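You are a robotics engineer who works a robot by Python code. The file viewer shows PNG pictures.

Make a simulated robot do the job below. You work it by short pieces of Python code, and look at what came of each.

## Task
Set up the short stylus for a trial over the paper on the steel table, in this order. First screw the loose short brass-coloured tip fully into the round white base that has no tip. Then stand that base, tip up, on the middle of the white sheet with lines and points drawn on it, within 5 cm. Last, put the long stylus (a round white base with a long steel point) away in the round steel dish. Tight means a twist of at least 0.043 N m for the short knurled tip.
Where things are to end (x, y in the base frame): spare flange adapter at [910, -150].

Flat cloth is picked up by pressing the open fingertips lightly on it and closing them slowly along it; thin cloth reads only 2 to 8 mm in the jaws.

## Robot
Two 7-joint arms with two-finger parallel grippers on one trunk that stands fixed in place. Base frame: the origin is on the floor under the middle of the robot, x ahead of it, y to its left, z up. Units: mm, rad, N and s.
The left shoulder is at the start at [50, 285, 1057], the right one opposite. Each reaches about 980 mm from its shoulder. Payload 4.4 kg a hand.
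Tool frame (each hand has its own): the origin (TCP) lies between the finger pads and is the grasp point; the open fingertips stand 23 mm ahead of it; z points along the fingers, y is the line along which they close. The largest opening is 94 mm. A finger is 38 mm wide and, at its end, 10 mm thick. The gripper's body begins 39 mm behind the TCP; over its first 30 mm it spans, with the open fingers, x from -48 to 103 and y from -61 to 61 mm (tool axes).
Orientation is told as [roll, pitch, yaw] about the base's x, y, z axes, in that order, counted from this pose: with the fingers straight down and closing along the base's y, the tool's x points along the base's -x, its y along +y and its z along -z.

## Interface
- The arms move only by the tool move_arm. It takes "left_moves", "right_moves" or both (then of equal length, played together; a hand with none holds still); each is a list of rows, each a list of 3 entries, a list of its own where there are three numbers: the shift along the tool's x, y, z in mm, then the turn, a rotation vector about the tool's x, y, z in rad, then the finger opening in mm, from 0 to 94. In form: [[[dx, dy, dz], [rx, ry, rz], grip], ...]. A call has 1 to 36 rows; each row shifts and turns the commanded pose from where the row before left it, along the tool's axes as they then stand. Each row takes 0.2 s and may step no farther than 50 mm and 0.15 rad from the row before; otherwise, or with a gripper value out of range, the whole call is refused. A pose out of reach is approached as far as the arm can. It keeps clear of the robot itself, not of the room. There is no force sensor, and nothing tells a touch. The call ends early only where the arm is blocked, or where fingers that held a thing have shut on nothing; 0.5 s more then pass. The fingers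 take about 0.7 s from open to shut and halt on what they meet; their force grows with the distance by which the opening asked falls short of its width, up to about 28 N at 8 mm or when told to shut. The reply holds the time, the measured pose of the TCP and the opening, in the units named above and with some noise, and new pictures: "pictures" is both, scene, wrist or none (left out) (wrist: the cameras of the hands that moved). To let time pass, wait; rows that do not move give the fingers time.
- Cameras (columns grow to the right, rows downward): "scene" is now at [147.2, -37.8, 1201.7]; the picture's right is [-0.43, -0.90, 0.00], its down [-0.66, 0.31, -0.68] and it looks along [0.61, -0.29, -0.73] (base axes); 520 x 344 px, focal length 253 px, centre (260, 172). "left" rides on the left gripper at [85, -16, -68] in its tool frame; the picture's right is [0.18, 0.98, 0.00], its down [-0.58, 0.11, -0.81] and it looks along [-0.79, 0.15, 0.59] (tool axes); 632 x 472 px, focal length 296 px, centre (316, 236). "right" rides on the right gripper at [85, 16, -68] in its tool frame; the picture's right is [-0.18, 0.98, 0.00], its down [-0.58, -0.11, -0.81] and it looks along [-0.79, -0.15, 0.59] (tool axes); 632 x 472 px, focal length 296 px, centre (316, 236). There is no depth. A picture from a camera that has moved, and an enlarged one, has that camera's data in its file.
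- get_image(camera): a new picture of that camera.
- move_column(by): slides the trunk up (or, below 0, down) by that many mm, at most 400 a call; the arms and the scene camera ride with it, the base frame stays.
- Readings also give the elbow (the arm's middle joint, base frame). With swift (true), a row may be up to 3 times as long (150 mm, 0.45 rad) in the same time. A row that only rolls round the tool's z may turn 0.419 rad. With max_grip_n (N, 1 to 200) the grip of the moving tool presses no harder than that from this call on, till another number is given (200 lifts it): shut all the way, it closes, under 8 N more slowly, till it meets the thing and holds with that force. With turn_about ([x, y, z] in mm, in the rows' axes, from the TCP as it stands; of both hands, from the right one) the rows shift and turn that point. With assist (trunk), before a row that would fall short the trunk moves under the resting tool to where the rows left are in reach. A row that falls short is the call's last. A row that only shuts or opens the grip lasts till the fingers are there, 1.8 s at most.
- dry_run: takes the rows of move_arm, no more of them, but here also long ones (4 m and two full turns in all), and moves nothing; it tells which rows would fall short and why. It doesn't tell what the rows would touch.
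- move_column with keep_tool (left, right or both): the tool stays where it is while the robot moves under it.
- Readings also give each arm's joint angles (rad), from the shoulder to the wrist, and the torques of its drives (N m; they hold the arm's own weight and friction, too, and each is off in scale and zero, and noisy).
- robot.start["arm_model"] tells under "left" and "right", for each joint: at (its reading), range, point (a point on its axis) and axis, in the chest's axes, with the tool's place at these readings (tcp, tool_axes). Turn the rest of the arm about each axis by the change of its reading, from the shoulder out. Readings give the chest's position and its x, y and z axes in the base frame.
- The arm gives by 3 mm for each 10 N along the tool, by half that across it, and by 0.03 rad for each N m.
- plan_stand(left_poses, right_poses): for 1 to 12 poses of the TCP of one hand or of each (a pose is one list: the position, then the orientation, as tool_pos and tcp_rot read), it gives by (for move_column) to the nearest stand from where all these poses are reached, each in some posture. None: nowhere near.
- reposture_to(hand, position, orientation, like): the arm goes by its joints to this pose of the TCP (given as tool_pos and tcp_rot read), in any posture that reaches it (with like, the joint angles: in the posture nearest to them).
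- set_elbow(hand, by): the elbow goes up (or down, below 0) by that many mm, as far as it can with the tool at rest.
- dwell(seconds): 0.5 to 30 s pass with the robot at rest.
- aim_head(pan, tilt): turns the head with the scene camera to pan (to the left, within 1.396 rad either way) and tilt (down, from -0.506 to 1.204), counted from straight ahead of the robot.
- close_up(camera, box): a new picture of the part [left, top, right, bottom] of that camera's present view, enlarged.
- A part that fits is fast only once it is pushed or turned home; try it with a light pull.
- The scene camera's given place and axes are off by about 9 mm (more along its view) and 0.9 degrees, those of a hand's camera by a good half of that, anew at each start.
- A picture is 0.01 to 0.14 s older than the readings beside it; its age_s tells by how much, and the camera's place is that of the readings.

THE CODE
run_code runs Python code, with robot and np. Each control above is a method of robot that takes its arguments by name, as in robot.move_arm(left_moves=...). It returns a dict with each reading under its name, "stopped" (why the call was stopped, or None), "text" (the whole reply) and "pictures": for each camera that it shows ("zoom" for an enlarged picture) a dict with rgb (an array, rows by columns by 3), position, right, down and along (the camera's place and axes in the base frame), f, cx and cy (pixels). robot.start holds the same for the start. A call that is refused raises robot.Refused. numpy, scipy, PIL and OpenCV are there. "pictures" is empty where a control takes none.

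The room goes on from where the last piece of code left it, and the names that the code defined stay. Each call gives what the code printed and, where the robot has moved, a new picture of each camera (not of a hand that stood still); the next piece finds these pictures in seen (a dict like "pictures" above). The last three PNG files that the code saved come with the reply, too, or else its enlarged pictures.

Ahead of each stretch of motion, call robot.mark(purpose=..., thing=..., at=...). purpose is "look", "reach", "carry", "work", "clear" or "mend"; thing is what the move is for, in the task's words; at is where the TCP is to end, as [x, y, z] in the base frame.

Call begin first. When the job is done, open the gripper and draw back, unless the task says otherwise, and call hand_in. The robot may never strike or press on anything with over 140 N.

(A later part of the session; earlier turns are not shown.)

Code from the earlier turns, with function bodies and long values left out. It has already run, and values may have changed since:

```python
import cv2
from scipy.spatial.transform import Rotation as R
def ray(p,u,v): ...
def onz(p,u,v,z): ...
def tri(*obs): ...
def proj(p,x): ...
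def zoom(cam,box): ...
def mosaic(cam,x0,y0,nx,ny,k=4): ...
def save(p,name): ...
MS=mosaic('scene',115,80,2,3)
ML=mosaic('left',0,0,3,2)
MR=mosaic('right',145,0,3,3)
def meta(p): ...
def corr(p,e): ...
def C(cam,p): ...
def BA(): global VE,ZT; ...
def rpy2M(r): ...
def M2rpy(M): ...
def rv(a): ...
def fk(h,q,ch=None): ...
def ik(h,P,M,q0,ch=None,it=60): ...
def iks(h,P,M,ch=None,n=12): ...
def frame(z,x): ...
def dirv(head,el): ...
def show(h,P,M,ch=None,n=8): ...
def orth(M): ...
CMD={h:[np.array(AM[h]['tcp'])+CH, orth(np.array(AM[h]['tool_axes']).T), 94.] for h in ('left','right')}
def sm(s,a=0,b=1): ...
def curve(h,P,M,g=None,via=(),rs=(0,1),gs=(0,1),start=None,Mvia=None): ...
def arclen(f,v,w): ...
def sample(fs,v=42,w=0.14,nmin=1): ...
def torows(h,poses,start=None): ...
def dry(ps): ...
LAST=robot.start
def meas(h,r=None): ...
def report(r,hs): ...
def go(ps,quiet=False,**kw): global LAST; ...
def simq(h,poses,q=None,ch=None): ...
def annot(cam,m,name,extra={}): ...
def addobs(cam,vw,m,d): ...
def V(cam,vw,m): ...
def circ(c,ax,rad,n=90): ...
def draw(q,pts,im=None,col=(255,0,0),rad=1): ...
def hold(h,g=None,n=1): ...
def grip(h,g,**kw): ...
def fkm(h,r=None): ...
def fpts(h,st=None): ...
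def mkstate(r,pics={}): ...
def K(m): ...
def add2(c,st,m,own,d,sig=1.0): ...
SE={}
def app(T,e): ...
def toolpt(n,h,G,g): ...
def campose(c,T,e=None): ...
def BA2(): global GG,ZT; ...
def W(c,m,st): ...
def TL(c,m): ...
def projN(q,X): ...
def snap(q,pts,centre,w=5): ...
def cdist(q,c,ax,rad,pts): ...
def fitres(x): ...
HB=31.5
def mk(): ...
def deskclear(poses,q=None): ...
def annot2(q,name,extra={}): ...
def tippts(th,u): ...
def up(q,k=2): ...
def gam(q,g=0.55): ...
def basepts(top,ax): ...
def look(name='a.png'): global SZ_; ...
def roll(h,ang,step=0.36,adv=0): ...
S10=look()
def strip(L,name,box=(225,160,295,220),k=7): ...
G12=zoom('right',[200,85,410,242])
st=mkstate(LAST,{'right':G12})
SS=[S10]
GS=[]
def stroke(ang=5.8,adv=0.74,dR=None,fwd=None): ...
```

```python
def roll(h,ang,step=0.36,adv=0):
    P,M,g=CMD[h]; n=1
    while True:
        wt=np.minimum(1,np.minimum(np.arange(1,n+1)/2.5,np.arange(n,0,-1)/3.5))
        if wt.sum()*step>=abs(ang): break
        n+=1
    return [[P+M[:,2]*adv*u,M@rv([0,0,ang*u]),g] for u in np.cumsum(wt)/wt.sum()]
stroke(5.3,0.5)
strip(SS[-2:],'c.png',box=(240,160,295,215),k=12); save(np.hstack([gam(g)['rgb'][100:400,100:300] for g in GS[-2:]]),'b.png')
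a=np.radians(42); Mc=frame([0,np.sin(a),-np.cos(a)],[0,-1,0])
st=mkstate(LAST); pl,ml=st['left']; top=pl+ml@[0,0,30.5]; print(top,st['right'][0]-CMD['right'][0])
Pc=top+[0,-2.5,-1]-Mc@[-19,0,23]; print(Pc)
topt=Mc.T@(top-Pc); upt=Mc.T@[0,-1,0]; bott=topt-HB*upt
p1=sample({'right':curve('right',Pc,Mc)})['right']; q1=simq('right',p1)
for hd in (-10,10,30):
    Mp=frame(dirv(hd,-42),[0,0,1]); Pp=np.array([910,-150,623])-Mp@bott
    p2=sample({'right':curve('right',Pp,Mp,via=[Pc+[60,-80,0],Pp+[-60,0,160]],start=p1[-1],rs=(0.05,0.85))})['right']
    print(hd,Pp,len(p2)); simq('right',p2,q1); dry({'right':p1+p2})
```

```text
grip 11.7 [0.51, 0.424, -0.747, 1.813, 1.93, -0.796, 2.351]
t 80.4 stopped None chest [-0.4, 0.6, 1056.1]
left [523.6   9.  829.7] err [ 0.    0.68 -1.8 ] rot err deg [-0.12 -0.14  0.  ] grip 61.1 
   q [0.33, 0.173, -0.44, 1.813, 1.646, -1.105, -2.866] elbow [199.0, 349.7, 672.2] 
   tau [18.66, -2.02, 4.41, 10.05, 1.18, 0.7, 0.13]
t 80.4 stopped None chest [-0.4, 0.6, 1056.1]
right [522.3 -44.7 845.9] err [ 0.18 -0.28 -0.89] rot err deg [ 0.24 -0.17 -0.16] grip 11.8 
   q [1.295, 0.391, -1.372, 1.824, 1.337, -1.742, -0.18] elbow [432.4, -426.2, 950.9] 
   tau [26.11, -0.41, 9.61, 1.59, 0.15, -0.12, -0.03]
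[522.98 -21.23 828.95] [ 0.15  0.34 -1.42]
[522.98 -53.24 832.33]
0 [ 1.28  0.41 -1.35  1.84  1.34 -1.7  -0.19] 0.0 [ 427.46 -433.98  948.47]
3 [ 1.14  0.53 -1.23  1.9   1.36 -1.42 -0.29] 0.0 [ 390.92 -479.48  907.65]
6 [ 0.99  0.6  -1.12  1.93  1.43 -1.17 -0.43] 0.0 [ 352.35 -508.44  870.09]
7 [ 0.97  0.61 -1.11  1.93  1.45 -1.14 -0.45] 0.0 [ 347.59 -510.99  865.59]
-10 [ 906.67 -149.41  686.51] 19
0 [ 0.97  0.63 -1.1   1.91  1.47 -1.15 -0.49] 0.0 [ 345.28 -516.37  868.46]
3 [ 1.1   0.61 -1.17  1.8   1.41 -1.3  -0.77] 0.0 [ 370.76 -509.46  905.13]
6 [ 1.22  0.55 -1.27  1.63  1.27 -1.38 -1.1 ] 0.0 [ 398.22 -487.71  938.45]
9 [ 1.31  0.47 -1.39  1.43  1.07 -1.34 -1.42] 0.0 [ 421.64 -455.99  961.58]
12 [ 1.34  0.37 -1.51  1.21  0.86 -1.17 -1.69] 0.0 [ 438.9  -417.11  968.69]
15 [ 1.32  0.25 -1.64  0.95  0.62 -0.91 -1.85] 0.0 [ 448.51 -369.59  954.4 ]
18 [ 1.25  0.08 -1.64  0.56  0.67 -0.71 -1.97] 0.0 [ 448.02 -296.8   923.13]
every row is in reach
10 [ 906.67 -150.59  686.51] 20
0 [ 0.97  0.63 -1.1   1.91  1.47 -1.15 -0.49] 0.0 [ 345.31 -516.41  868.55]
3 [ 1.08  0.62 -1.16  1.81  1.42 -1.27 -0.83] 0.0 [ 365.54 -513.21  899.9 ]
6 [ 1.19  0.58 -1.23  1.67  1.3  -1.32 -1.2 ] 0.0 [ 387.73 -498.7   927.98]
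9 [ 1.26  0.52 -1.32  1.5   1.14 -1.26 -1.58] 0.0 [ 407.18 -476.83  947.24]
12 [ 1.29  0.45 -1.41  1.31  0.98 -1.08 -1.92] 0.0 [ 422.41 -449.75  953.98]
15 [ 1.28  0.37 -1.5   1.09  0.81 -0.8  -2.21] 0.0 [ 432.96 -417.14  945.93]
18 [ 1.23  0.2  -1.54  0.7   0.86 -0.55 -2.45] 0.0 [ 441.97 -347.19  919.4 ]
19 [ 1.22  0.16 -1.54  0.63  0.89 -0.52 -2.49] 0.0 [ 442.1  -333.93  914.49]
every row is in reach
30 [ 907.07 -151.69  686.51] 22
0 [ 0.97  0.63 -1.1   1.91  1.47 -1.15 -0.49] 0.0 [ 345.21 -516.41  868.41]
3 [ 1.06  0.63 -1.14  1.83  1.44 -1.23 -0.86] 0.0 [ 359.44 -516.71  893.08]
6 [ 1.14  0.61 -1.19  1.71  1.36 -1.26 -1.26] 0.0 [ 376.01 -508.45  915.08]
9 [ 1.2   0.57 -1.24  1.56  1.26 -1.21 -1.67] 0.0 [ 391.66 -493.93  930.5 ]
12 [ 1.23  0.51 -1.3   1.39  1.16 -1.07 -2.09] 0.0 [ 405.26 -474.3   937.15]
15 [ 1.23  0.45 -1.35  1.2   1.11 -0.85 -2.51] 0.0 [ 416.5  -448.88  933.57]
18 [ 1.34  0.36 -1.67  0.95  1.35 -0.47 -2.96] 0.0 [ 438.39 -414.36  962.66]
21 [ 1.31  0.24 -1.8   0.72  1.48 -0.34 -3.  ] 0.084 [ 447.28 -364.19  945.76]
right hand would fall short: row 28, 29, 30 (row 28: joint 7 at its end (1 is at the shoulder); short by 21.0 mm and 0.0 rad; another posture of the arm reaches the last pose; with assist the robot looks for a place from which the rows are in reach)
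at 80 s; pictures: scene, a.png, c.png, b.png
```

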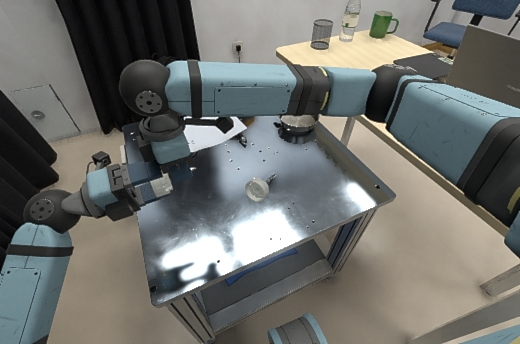

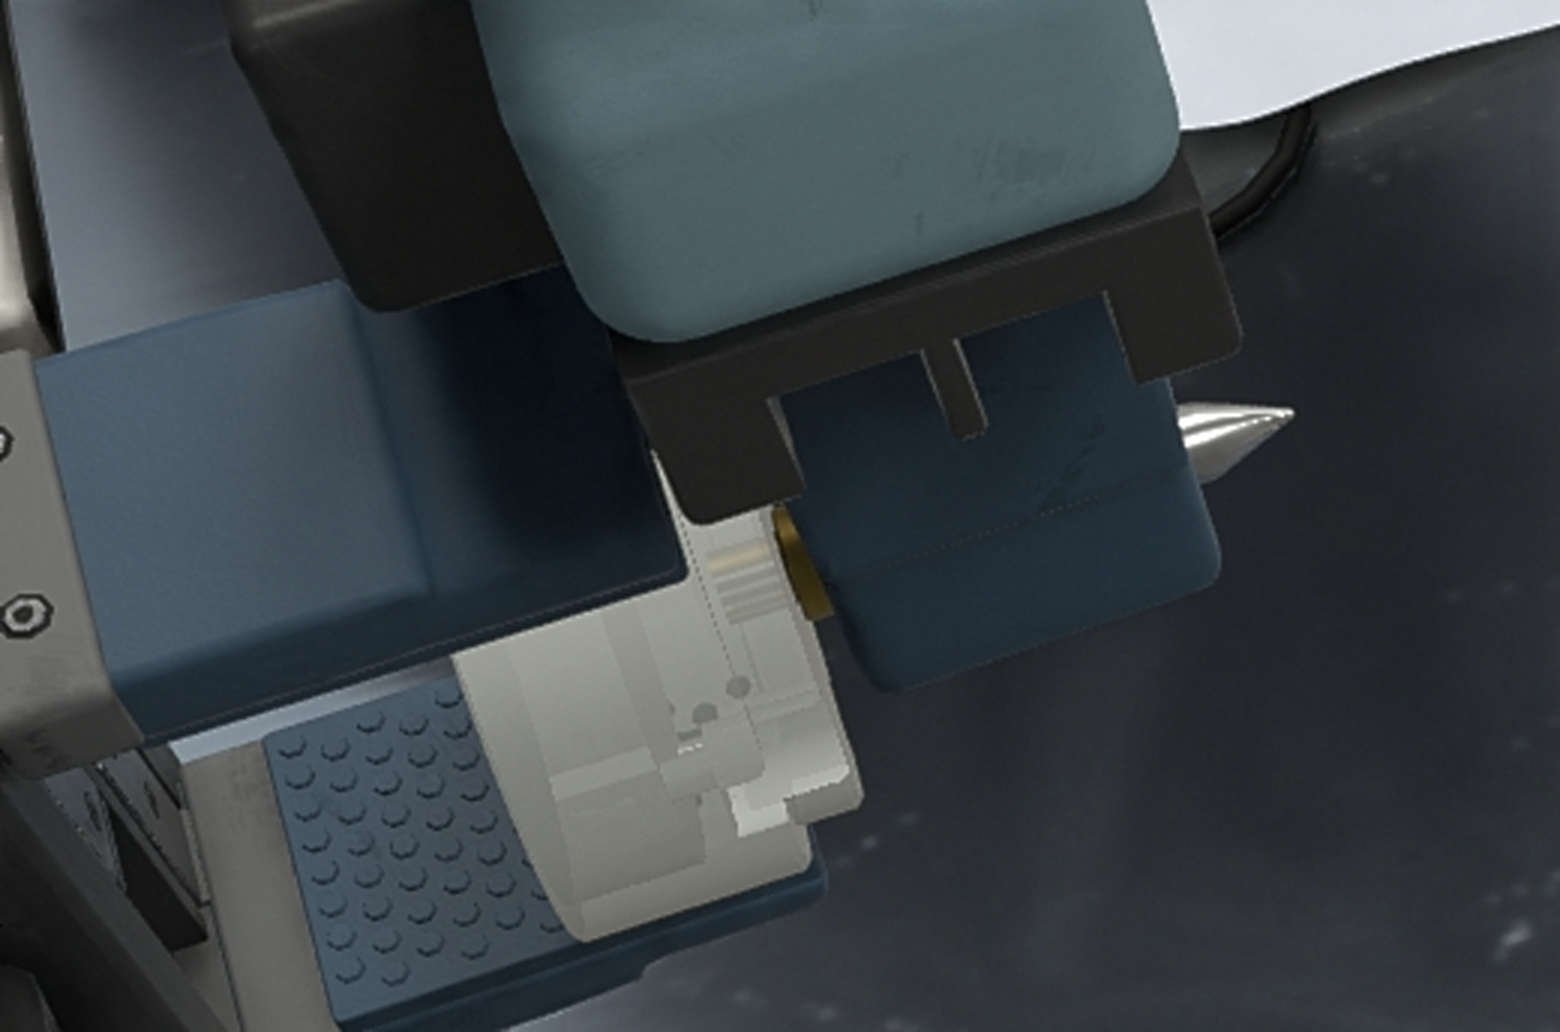

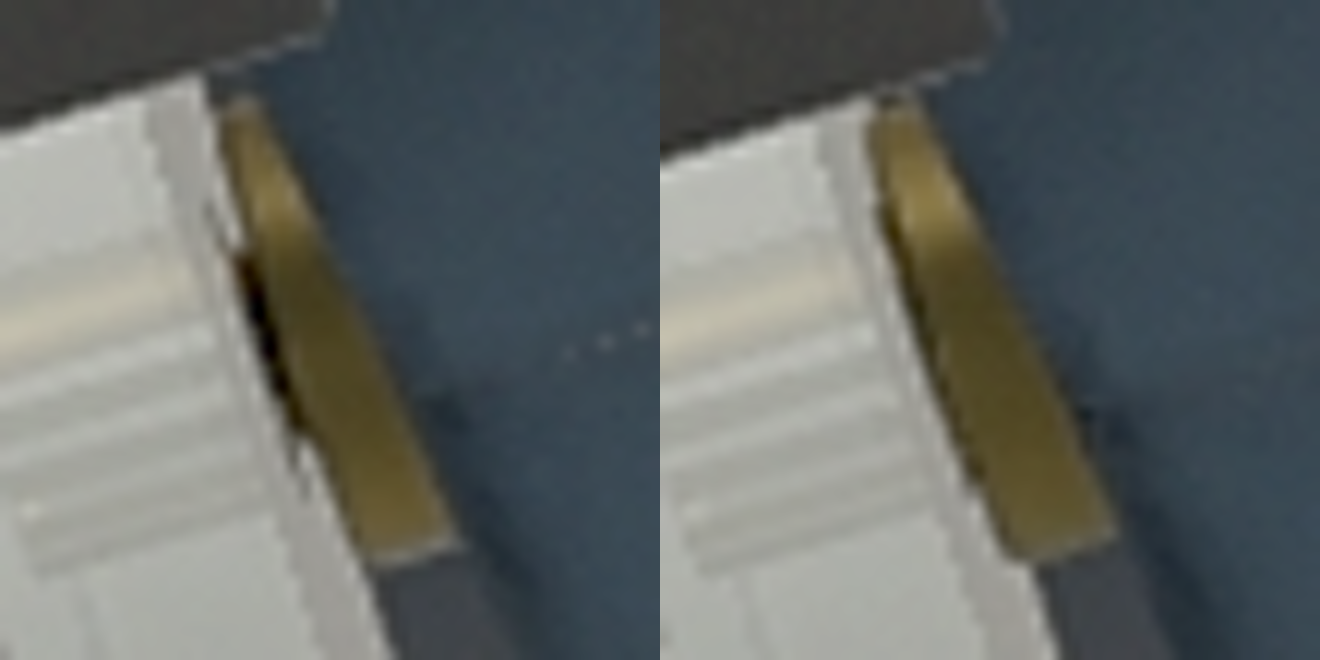

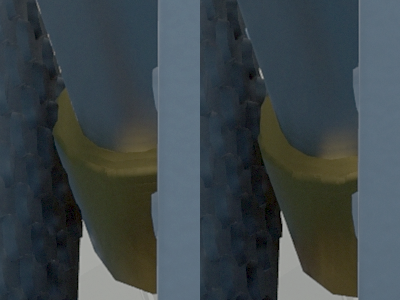

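```python
def facets(L,name,box=(100,300,150,420),k=2,cols=4):
    ims=[cv2.resize(gam(g,0.5)['rgb'][box[2]:box[3],box[0]:box[1]],None,fx=k,fy=k,interpolation=cv2.INTER_CUBIC) for g in L]
    while len(ims)%cols: ims.append(ims[0]*0)
    save(np.vstack([np.hstack(ims[i:i+cols]) for i in range(0,len(ims),cols)]),name)
facets(GS[-8:],'b.png')
```

```text
at 80 s; pictures: b.png
```

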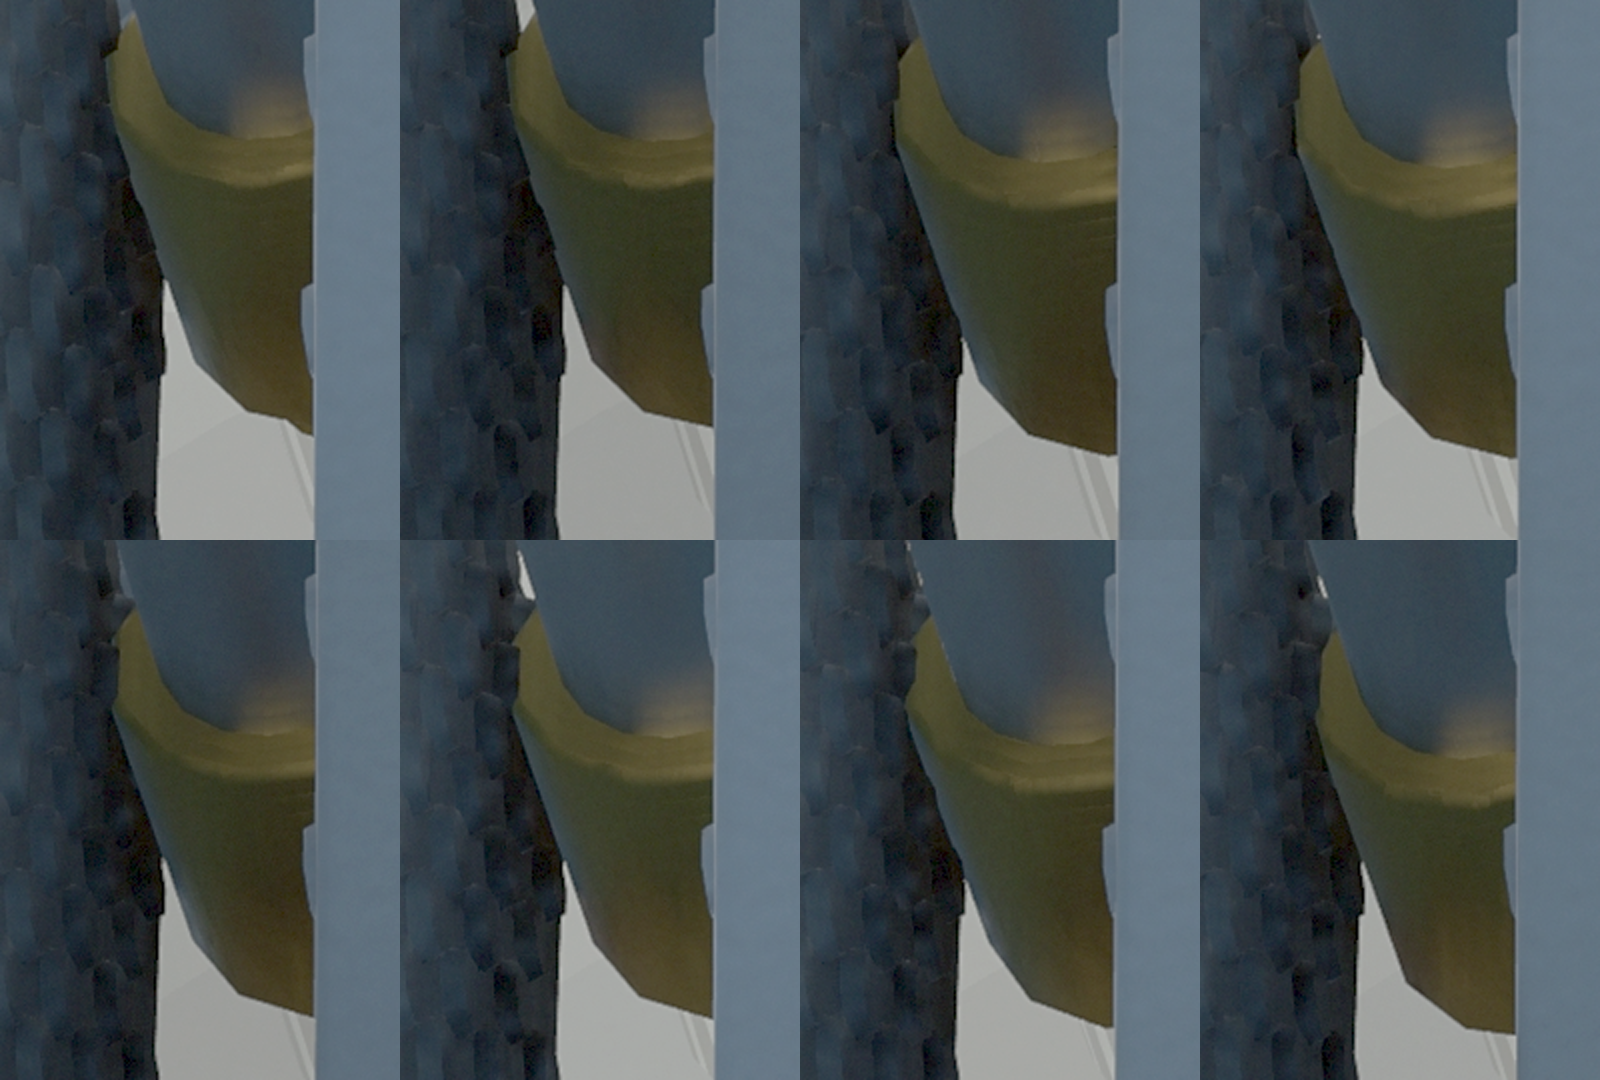

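```python
robot.mark(purpose='work',thing='short brass-coloured tip',at=[523,-54,833])
grip('right',21,quiet=True)
cor=np.array([-19.,0,23]); P0,M0,_=CMD['right']; c0=P0+M0@cor; c1=np.array([522.6,-24.6,828.8]); print(c0,c1)
def f(s):
    M=M0@rv(R.from_matrix(M0.T@Mc).as_rotvec()*s); return [c0+(c1-c0)*s-M@cor,M,21]
Pl,Ml,_=CMD['left']
ps=sample({'right':f,'left':curve('left',Pl,Ml@rv([0,0,-0.8]))})
r=go(ps,pictures='none')
S13=look(); G13=zoom('right',[220,130,430,287]); st=mkstate(LAST,{'right':G13}); save(gam(G13,0.7),'b.png'); print(st['left'][0],st['right'][0])
```

```text
[522.12 -25.98 823.33] [522.6 -24.6 828.8]
t 82.8 stopped None chest [-0.4, 0.5, 1056.6]
right [523.1 -54.9 831.9] err [ 0.5  -0.79 -1.28] rot err deg [-0.29 -0.17 -0.14] grip 21.1 
   q [0.976, 0.613, -1.108, 1.934, 1.443, -1.143, -0.443] elbow [348.1, -515.1, 864.9] 
   tau [23.61, 2.23, 9.08, 3.91, 0.31, 0.67, -0.04]
left [524.3   8.9 830.1] err [ 0.7   0.58 -1.4 ] rot err deg [-0.01 -0.19  0.04] grip 61.1 
   q [0.342, 0.192, -0.459, 1.813, 1.662, -1.08, -2.068] elbow [207.7, 353.9, 672.1] 
   tau [18.38, -0.84, 4.44, 9.51, 1.05, 0.45, 0.26]
[523.99   9.26 830.31] [522.6  -54.38 832.72]
at 83 s; pictures: scene, right, left, a.png, b.png
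```

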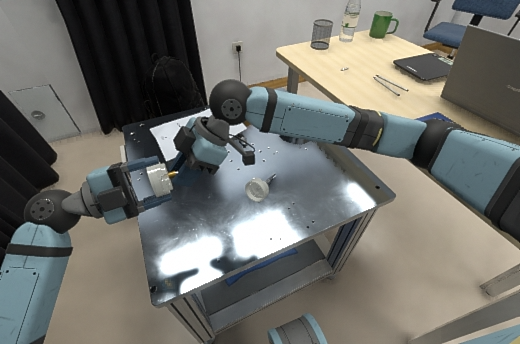

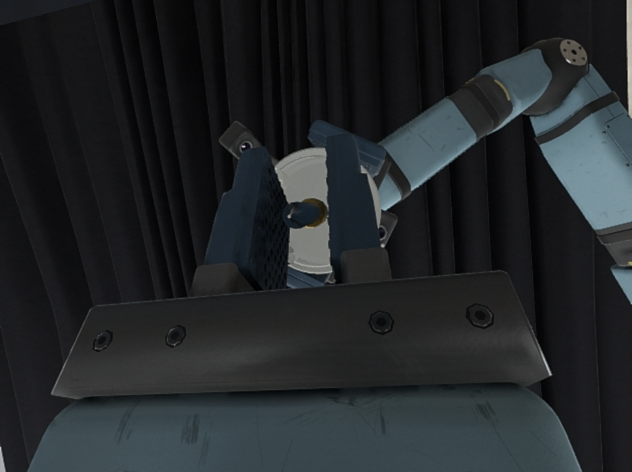

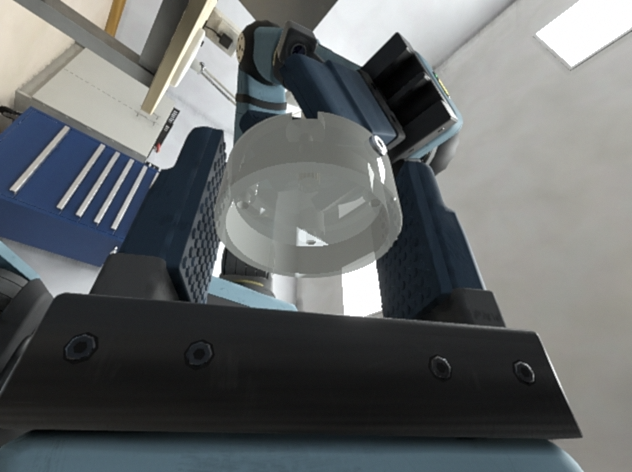

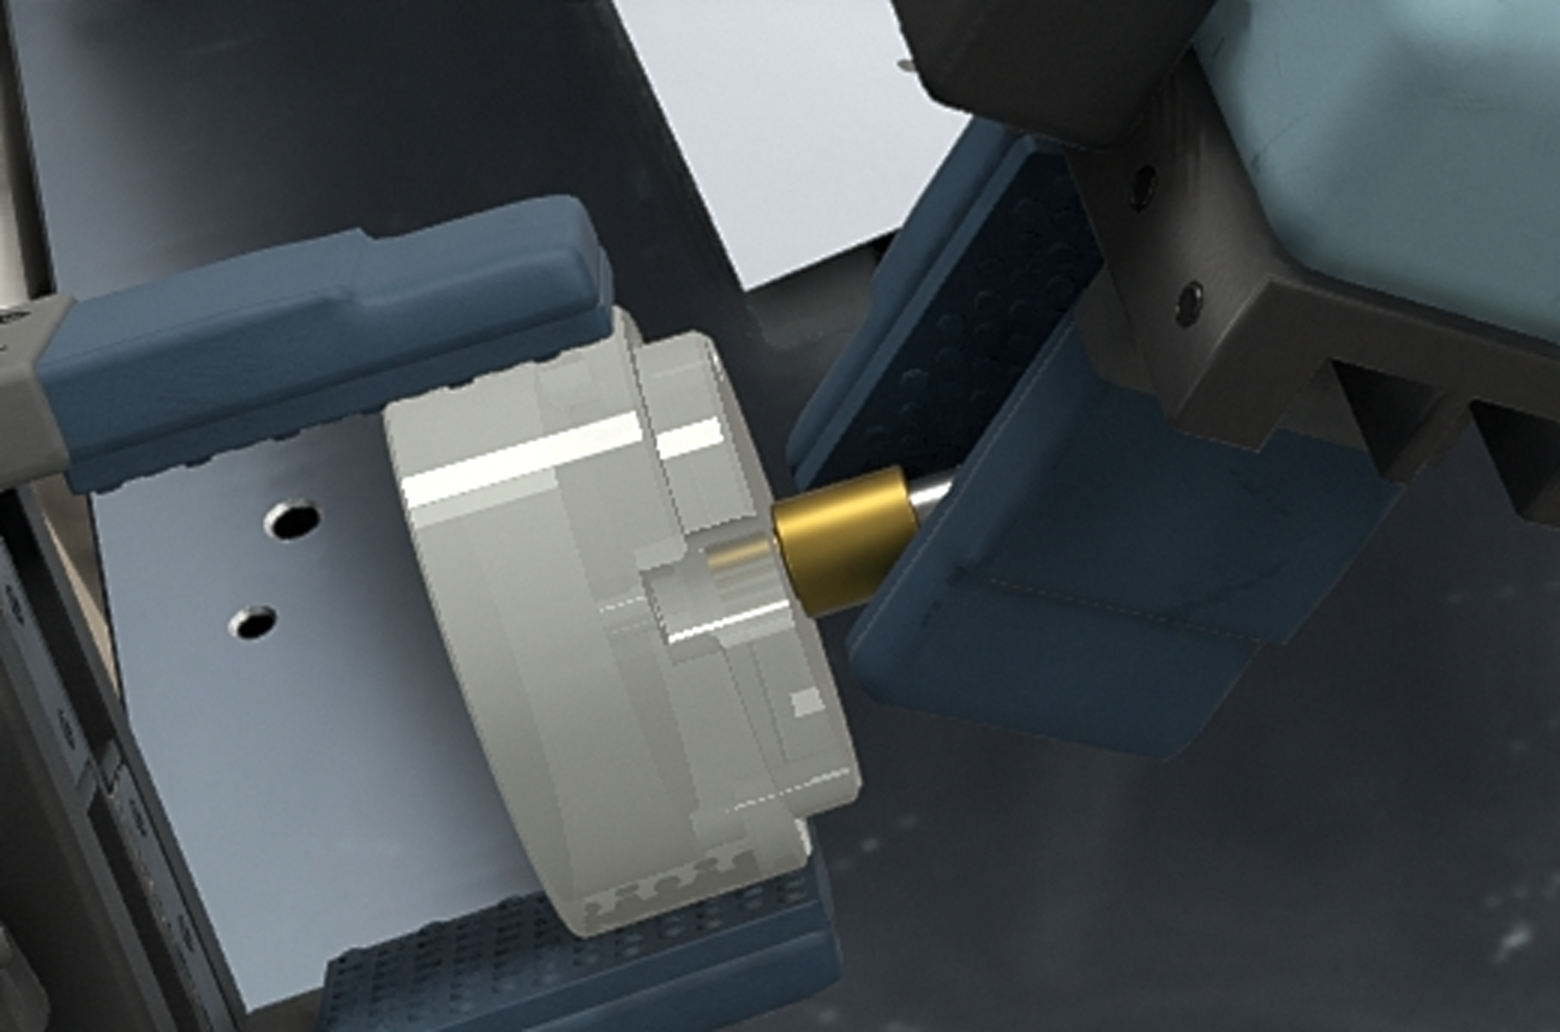

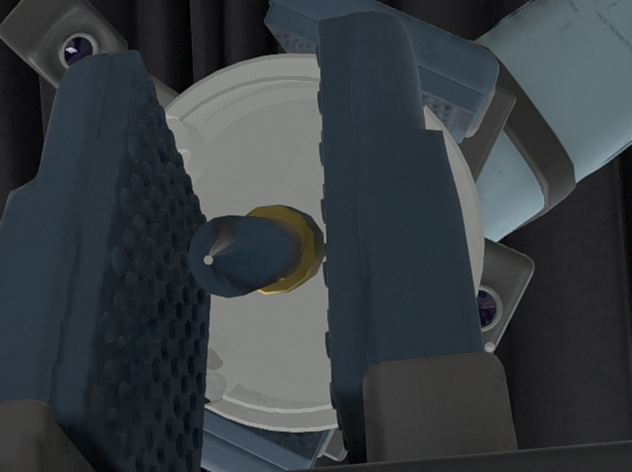

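```python
FS=[]
def fl(): FS.append(zoom('right',[260,170,365.3,248.7]))
r=grip('right',0,max_grip_n=200); fl()
r=go({'left':roll('left',0.27,0.12)},pictures='none'); fl()
facets(FS,'b.png',box=(120,400,130,380),k=3,cols=2); S14=look()
```

```text
t 83.6 stopped None chest [-0.4, 0.6, 1056.6]
right [523.5 -54.9 831.9] err [ 0.9  -0.79 -1.28] rot err deg [-0.29 -0.09 -0.06] grip 11.8 
   q [0.976, 0.613, -1.108, 1.932, 1.443, -1.143, -0.443] elbow [348.1, -515.1, 864.9] 
   tau [23.52, 1.66, 9.32, 4.09, 0.37, 0.42, -0.05]
t 85.0 stopped None chest [-0.4, 0.6, 1056.6]
left [523.8   8.9 829.9] err [ 0.2   0.58 -1.6 ] rot err deg [ 0.15 -0.02  0.1 ] grip 61.1 
   q [0.339, 0.187, -0.454, 1.815, 1.653, -1.087, -2.328] elbow [204.2, 354.8, 674.6] 
   tau [17.77, -1.76, 5.2, 9.51, 1.17, 0.74, 0.06]
at 85 s; pictures: scene, right, left, b.png, a.png
```

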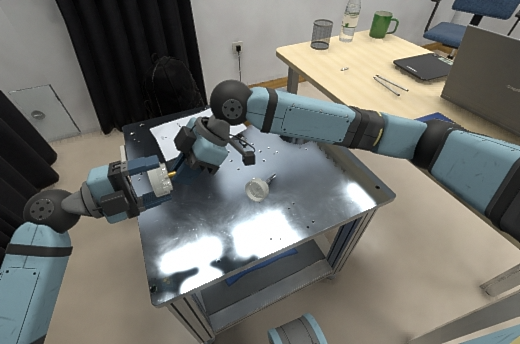

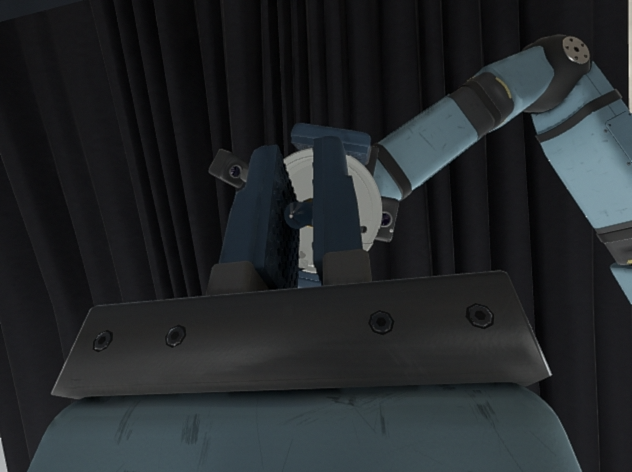

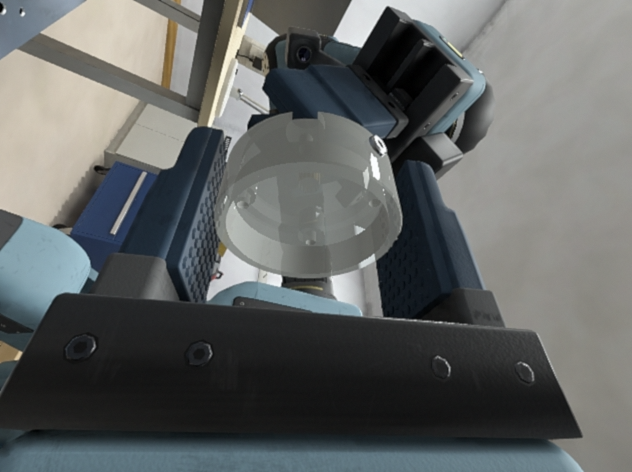

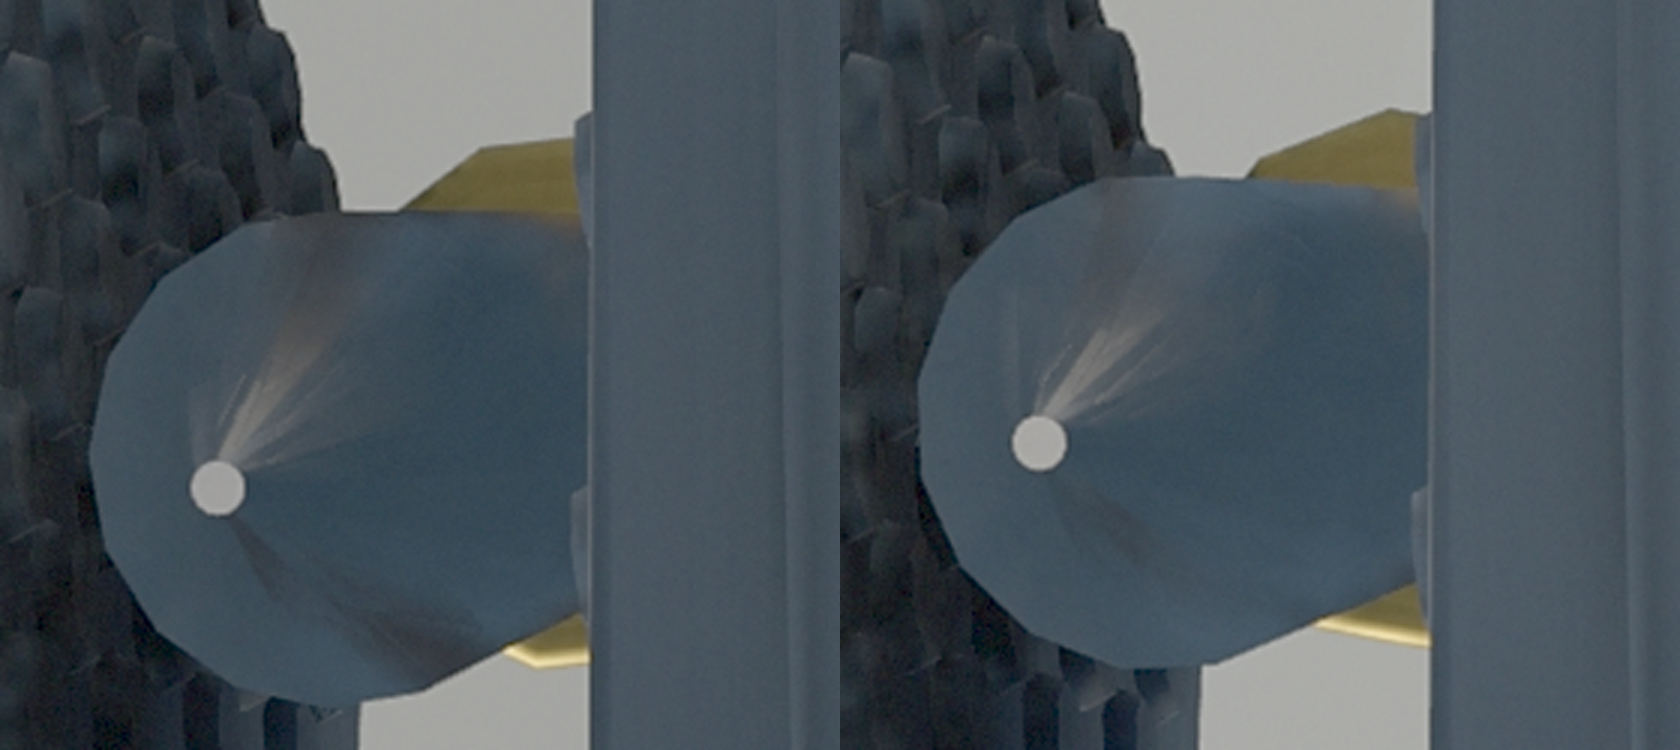

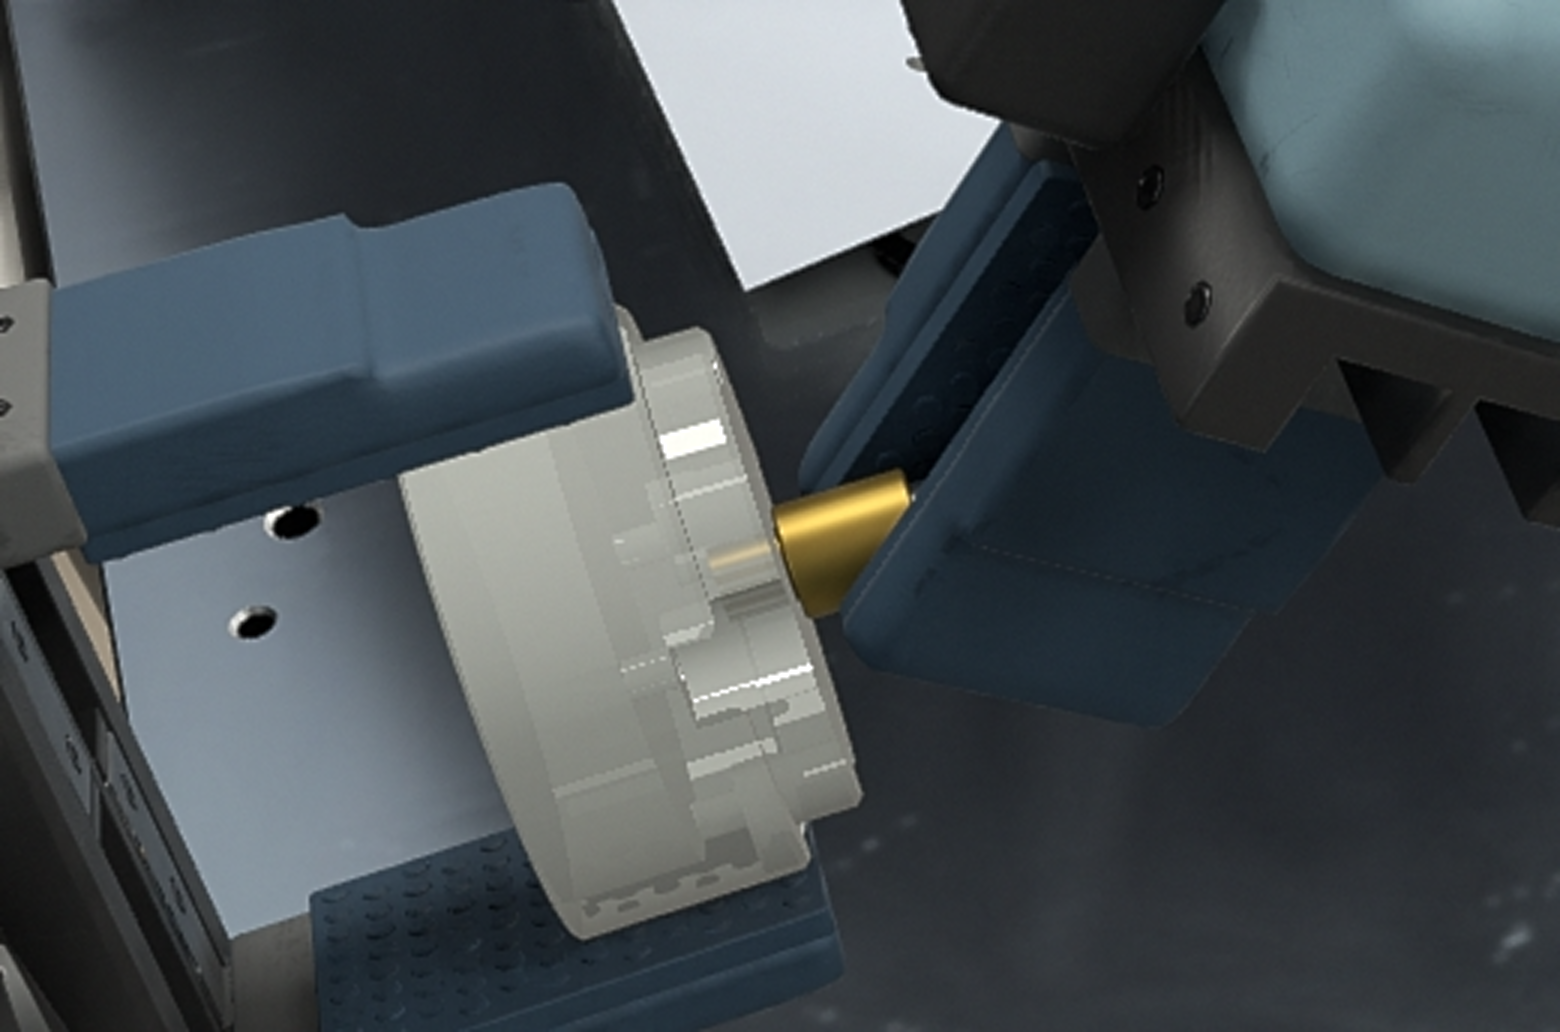

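```python
st=mkstate(LAST); pl,ml=st['left']; pr,mr=st['right']; top=pl+ml@[0,0,30.5]
topt=mr.T@(top-pr); upt=mr.T@ml[:,2]; topt[1]=0; print(topt,upt); upt[1]=0; bott=topt-HB*upt
robot.mark(purpose='clear',thing='round white base that has no tip',at=[524,95,831])
r=grip('left',86); fl()
Mp=frame(dirv(5,np.degrees(np.arctan2(upt[2],upt[0]))),[0,0,1]); Pp=np.array([910,-150,621.5])-Mp@bott; print(Pp,Mp@upt)
Pc=CMD['right'][0]
ps=sample({'right':curve('right',Pp+[0,0,20],Mp,via=[Pc+[0,-130,0],Pp+[-50,0,170]],rs=(0.08,0.85))},v=40,w=0.135); n=len(ps['right'])
lp=sample({'left':curve('left',CMD['left'][0]+[0,87,0],CMD['left'][1])},v=26)['left']; ps['left']=lp+[lp[-1]]*(n-len(lp))
for a,b in list(zip(ps['right'],ps['left']))[:4]: print(a[0],b[0])
print(n,deskclear(ps['right'])); d=dry(ps)
facets(FS[-2:],'b.png',box=(120,400,130,380),k=2,cols=2)
```

```text
[-22.95   0.    23.63] [ 0.75 -0.01 -0.66]
t 85.8 stopped None chest [-0.5, 0.6, 1056.6]
left [523.9   9.  830. ] err [ 0.3   0.68 -1.5 ] rot err deg [-0.07 -0.48  0.23] grip 86.5 
   q [0.337, 0.185, -0.452, 1.813, 1.655, -1.087, -2.34] elbow [204.2, 354.8, 674.6] 
   tau [17.59, -0.96, 4.32, 9.39, 0.88, 0.49, 0.1]
[ 907.61 -150.21  685.85] [0. 0. 1.]
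[524.3  -69.54 833.28] [523.6   17.21 831.5 ]
[532.27 -88.78 833.67] [523.6   34.99 831.5 ]
[ 542.69 -101.79  834.04] [523.6   57.22 831.5 ]
[ 556.34 -113.02  834.32] [523.6   76.27 831.5 ]
21 (150, 127, array([ 1.24,  0.17, -1.54,  0.68,  0.78, -0.59, -2.32]))
every row is in reach
at 86 s; pictures: scene, left, b.png
```

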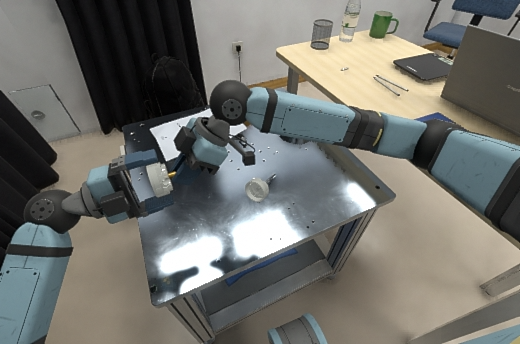

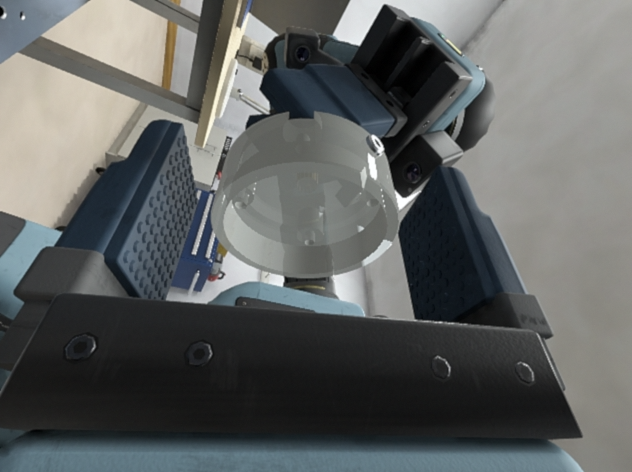

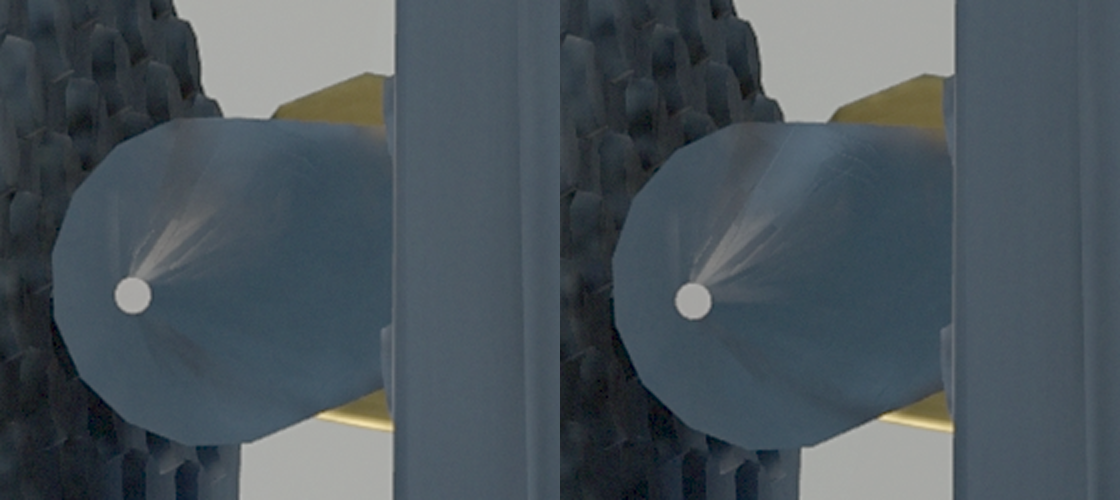

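```python
robot.mark(purpose='carry',thing='round white base with the short tip',at=[908,-150,686])
r=go(ps,pictures='none'); fl()
S15=zoom('scene',[140,85,260,164.4]); G15=mosaic('right',0,0,2,2,k=2); st15=mkstate(LAST,{'right':G15}); pr,mr=st15['right']; print(pr,pr+mr@bott,mr@upt)
save(up(S15,2),'a.png'); save(G15,'c.png'); facets(FS[-2:],'b.png',box=(120,400,130,380),k=2,cols=2)
```

```text
t 90.5 stopped None chest [-0.5, 0.7, 1055.8]
right [ 907.9 -149.6  704.7] err [ 0.29  0.61 -1.15] rot err deg [-0.16  0.04  0.08] grip 11.8 
   q [1.243, 0.171, -1.543, 0.679, 0.78, -0.597, -2.32] elbow [446.1, -337.4, 921.4] 
   tau [34.88, -0.87, 5.93, 1.08, -0.38, 0.55, -0.01]
left [525.2  96.2 832.2] err [1.6  0.88 0.7 ] rot err deg [ 0.04 -0.48  0.19] grip 86.5 
   q [0.293, 0.304, -0.325, 1.852, 1.791, -1.182, -2.375] elbow [184.4, 405.3, 678.2] 
   tau [16.14, 3.35, 5.33, 8.95, 1.02, 0.47, 0.2]
[ 907.84 -149.    704.98] [ 910.22 -148.98  640.63] [0. 0. 1.]
at 90 s; pictures: scene, right, left, a.png, c.png, b.png
```

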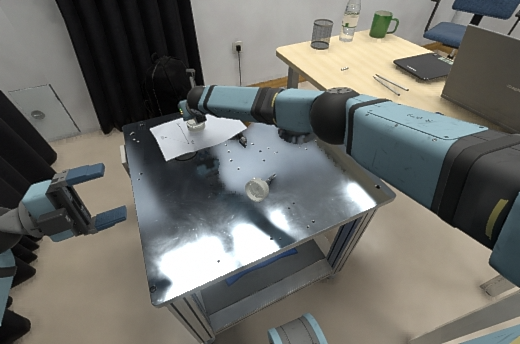

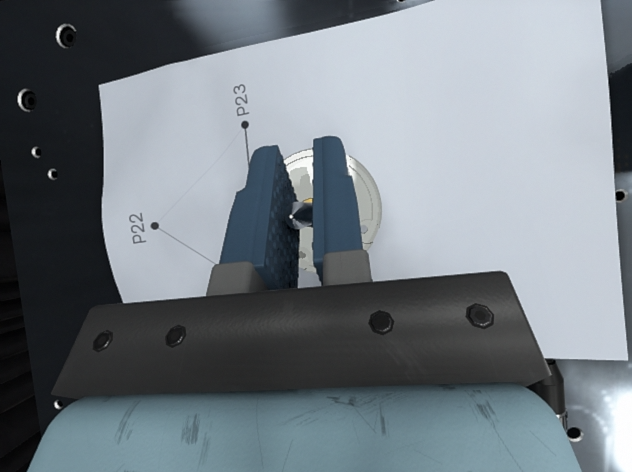

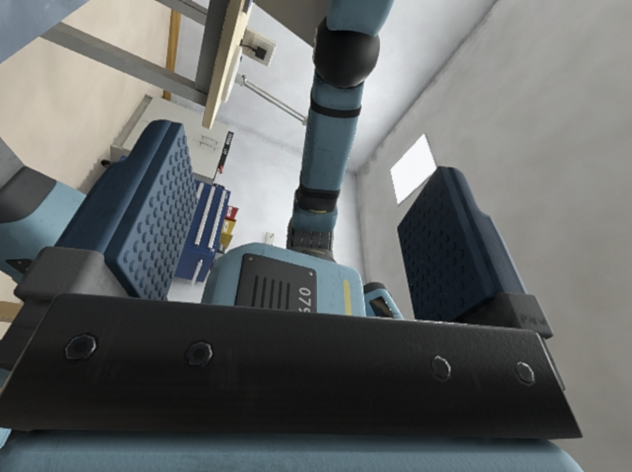

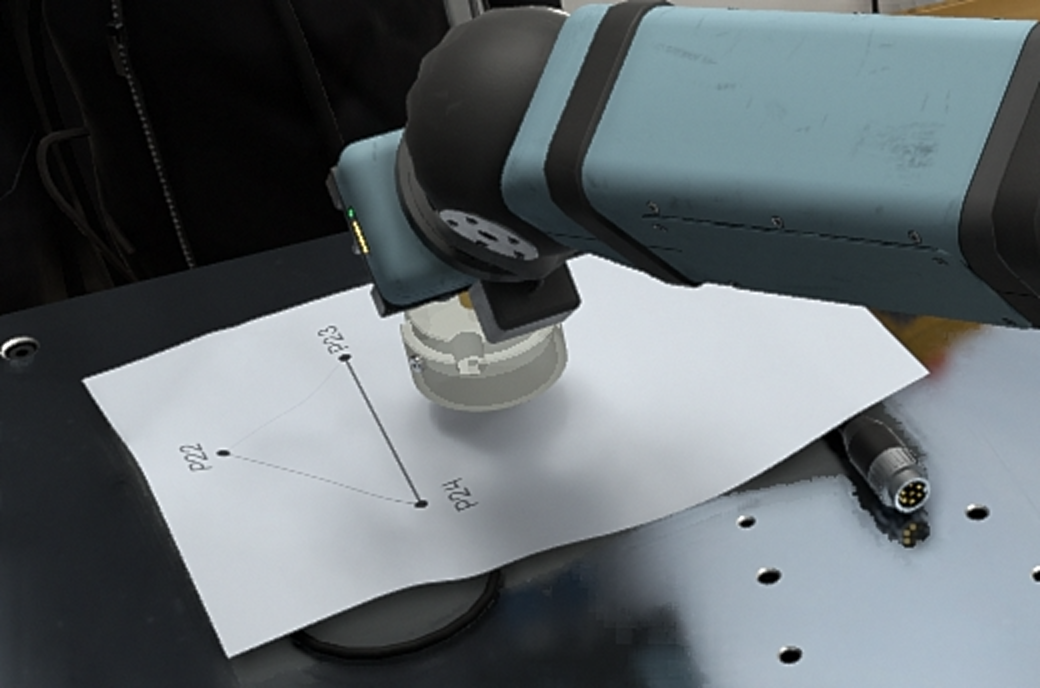

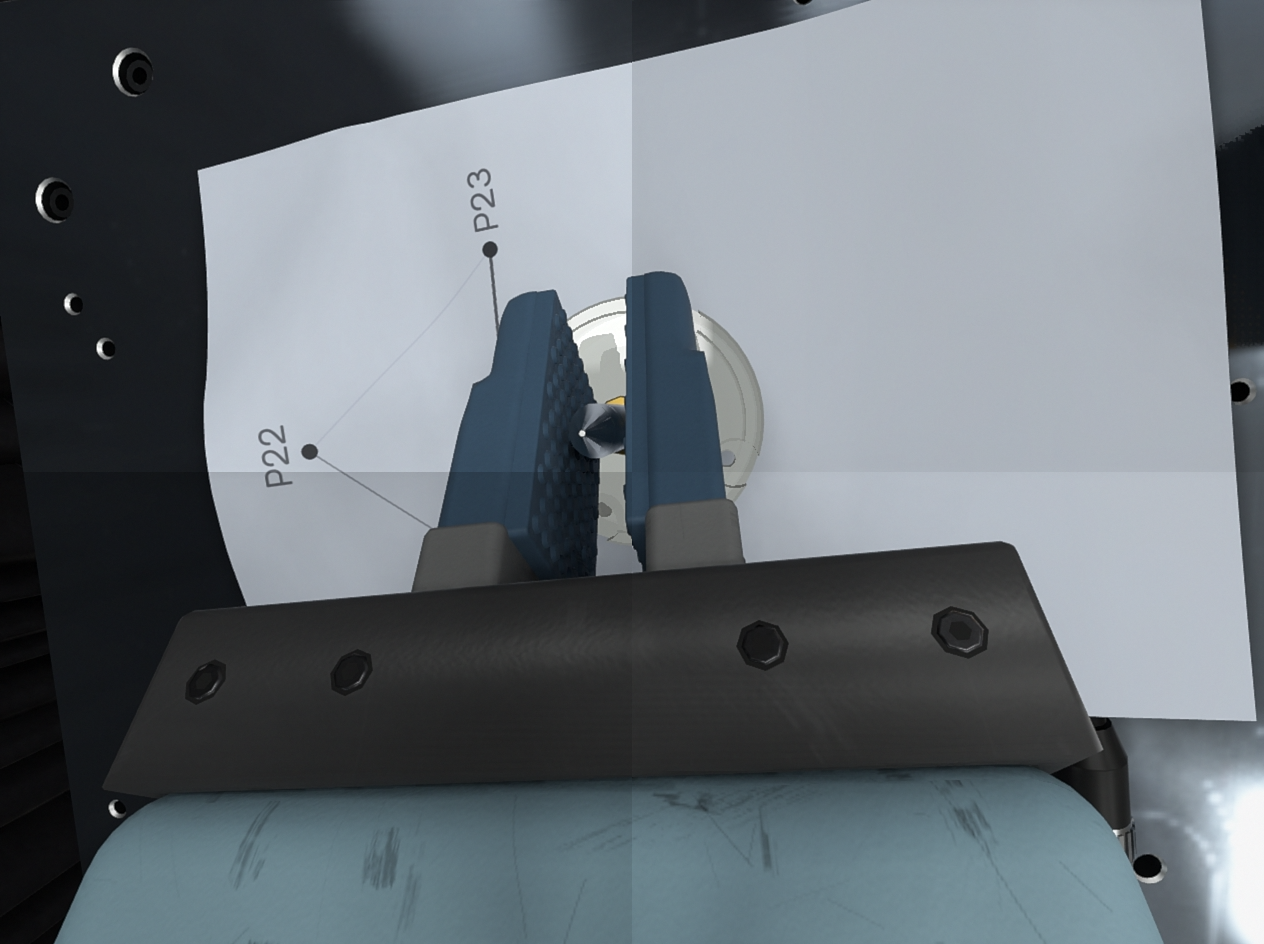

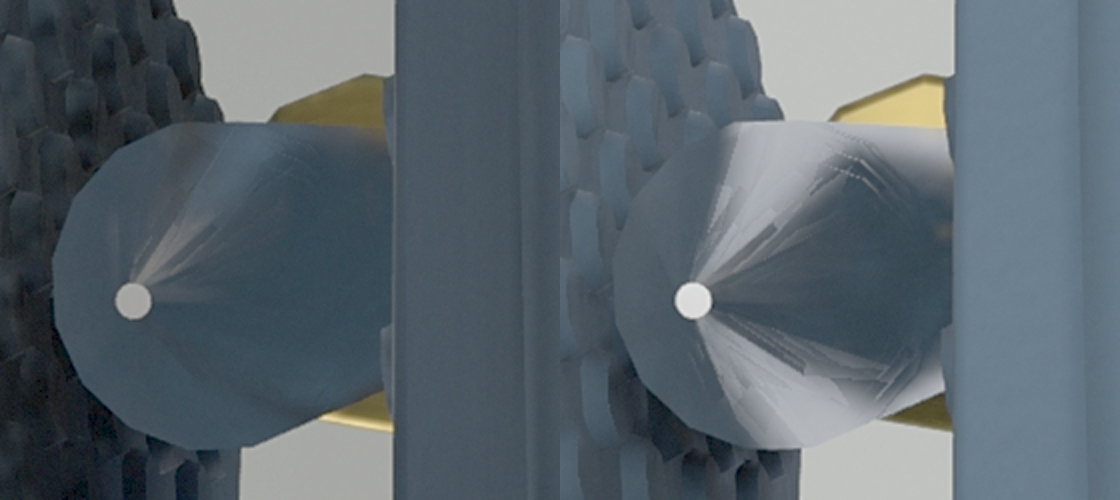

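```python
g=W('right',G15,st15); s0=W('scene',MS,SE[0]); l0=W('left',ML,SE[0]); r0=W('right',MR,SE[0])
p23=tri((g,490,249.5),(s0,259,186),(l0,1006.5,884)); print('P23',p23)
cs=[tri((s0,205.5,324),(l0,1189.5,686))[0],tri((s0,138,196),(l0,1181,938),(g,198,170))[0],tri((s0,528,193.5),(r0,933,1042),(g,1256,721))[0]]; cs.append(onz(s0,429,92,cs[2][2]-8)); print(cs,np.mean(cs,0))
dz=(pr+mr@bott)[2]-max(p23[0][2],620.0)+0.5; print(dz)
P=CMD['right'][0]
r=go(sample({'right':curve('right',P-[0,0,dz],Mp)},v=7),pictures='none'); fl()
S16=zoom('scene',[155,100,241.67,157.33]); st=mkstate(LAST); pr,mr=st['right']; print(pr,pr+mr@bott)
save(up(S16,2),'a.png')
```

```text
P23 (array([967.03, -97.62, 622.01]), [0.1, 0.2, 0.1])
[array([793.73, -17.08, 631.62]), array([1001.68,    6.38,  619.77]), array([ 825.56, -308.73,  643.08]), array([1030.96, -287.12,  635.08])] [ 912.98 -151.64  632.39]
19.121358520437525
t 91.8 stopped None chest [-0.4, 0.5, 1055.8]
right [ 909.1 -148.7  685.2] err [ 1.49  1.51 -1.53] rot err deg [-0.08  0.04  0.1 ] grip 11.8 
   q [1.22, 0.141, -1.541, 0.614, 0.785, -0.557, -2.34] elbow [441.1, -324.4, 911.3] 
   tau [35.76, -0.37, 5.68, 1.13, -0.37, 0.51, 0.01]
[ 908.79 -148.78  685.17] [ 911.17 -148.66  620.82]
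at 92 s; pictures: scene, right, a.png
```

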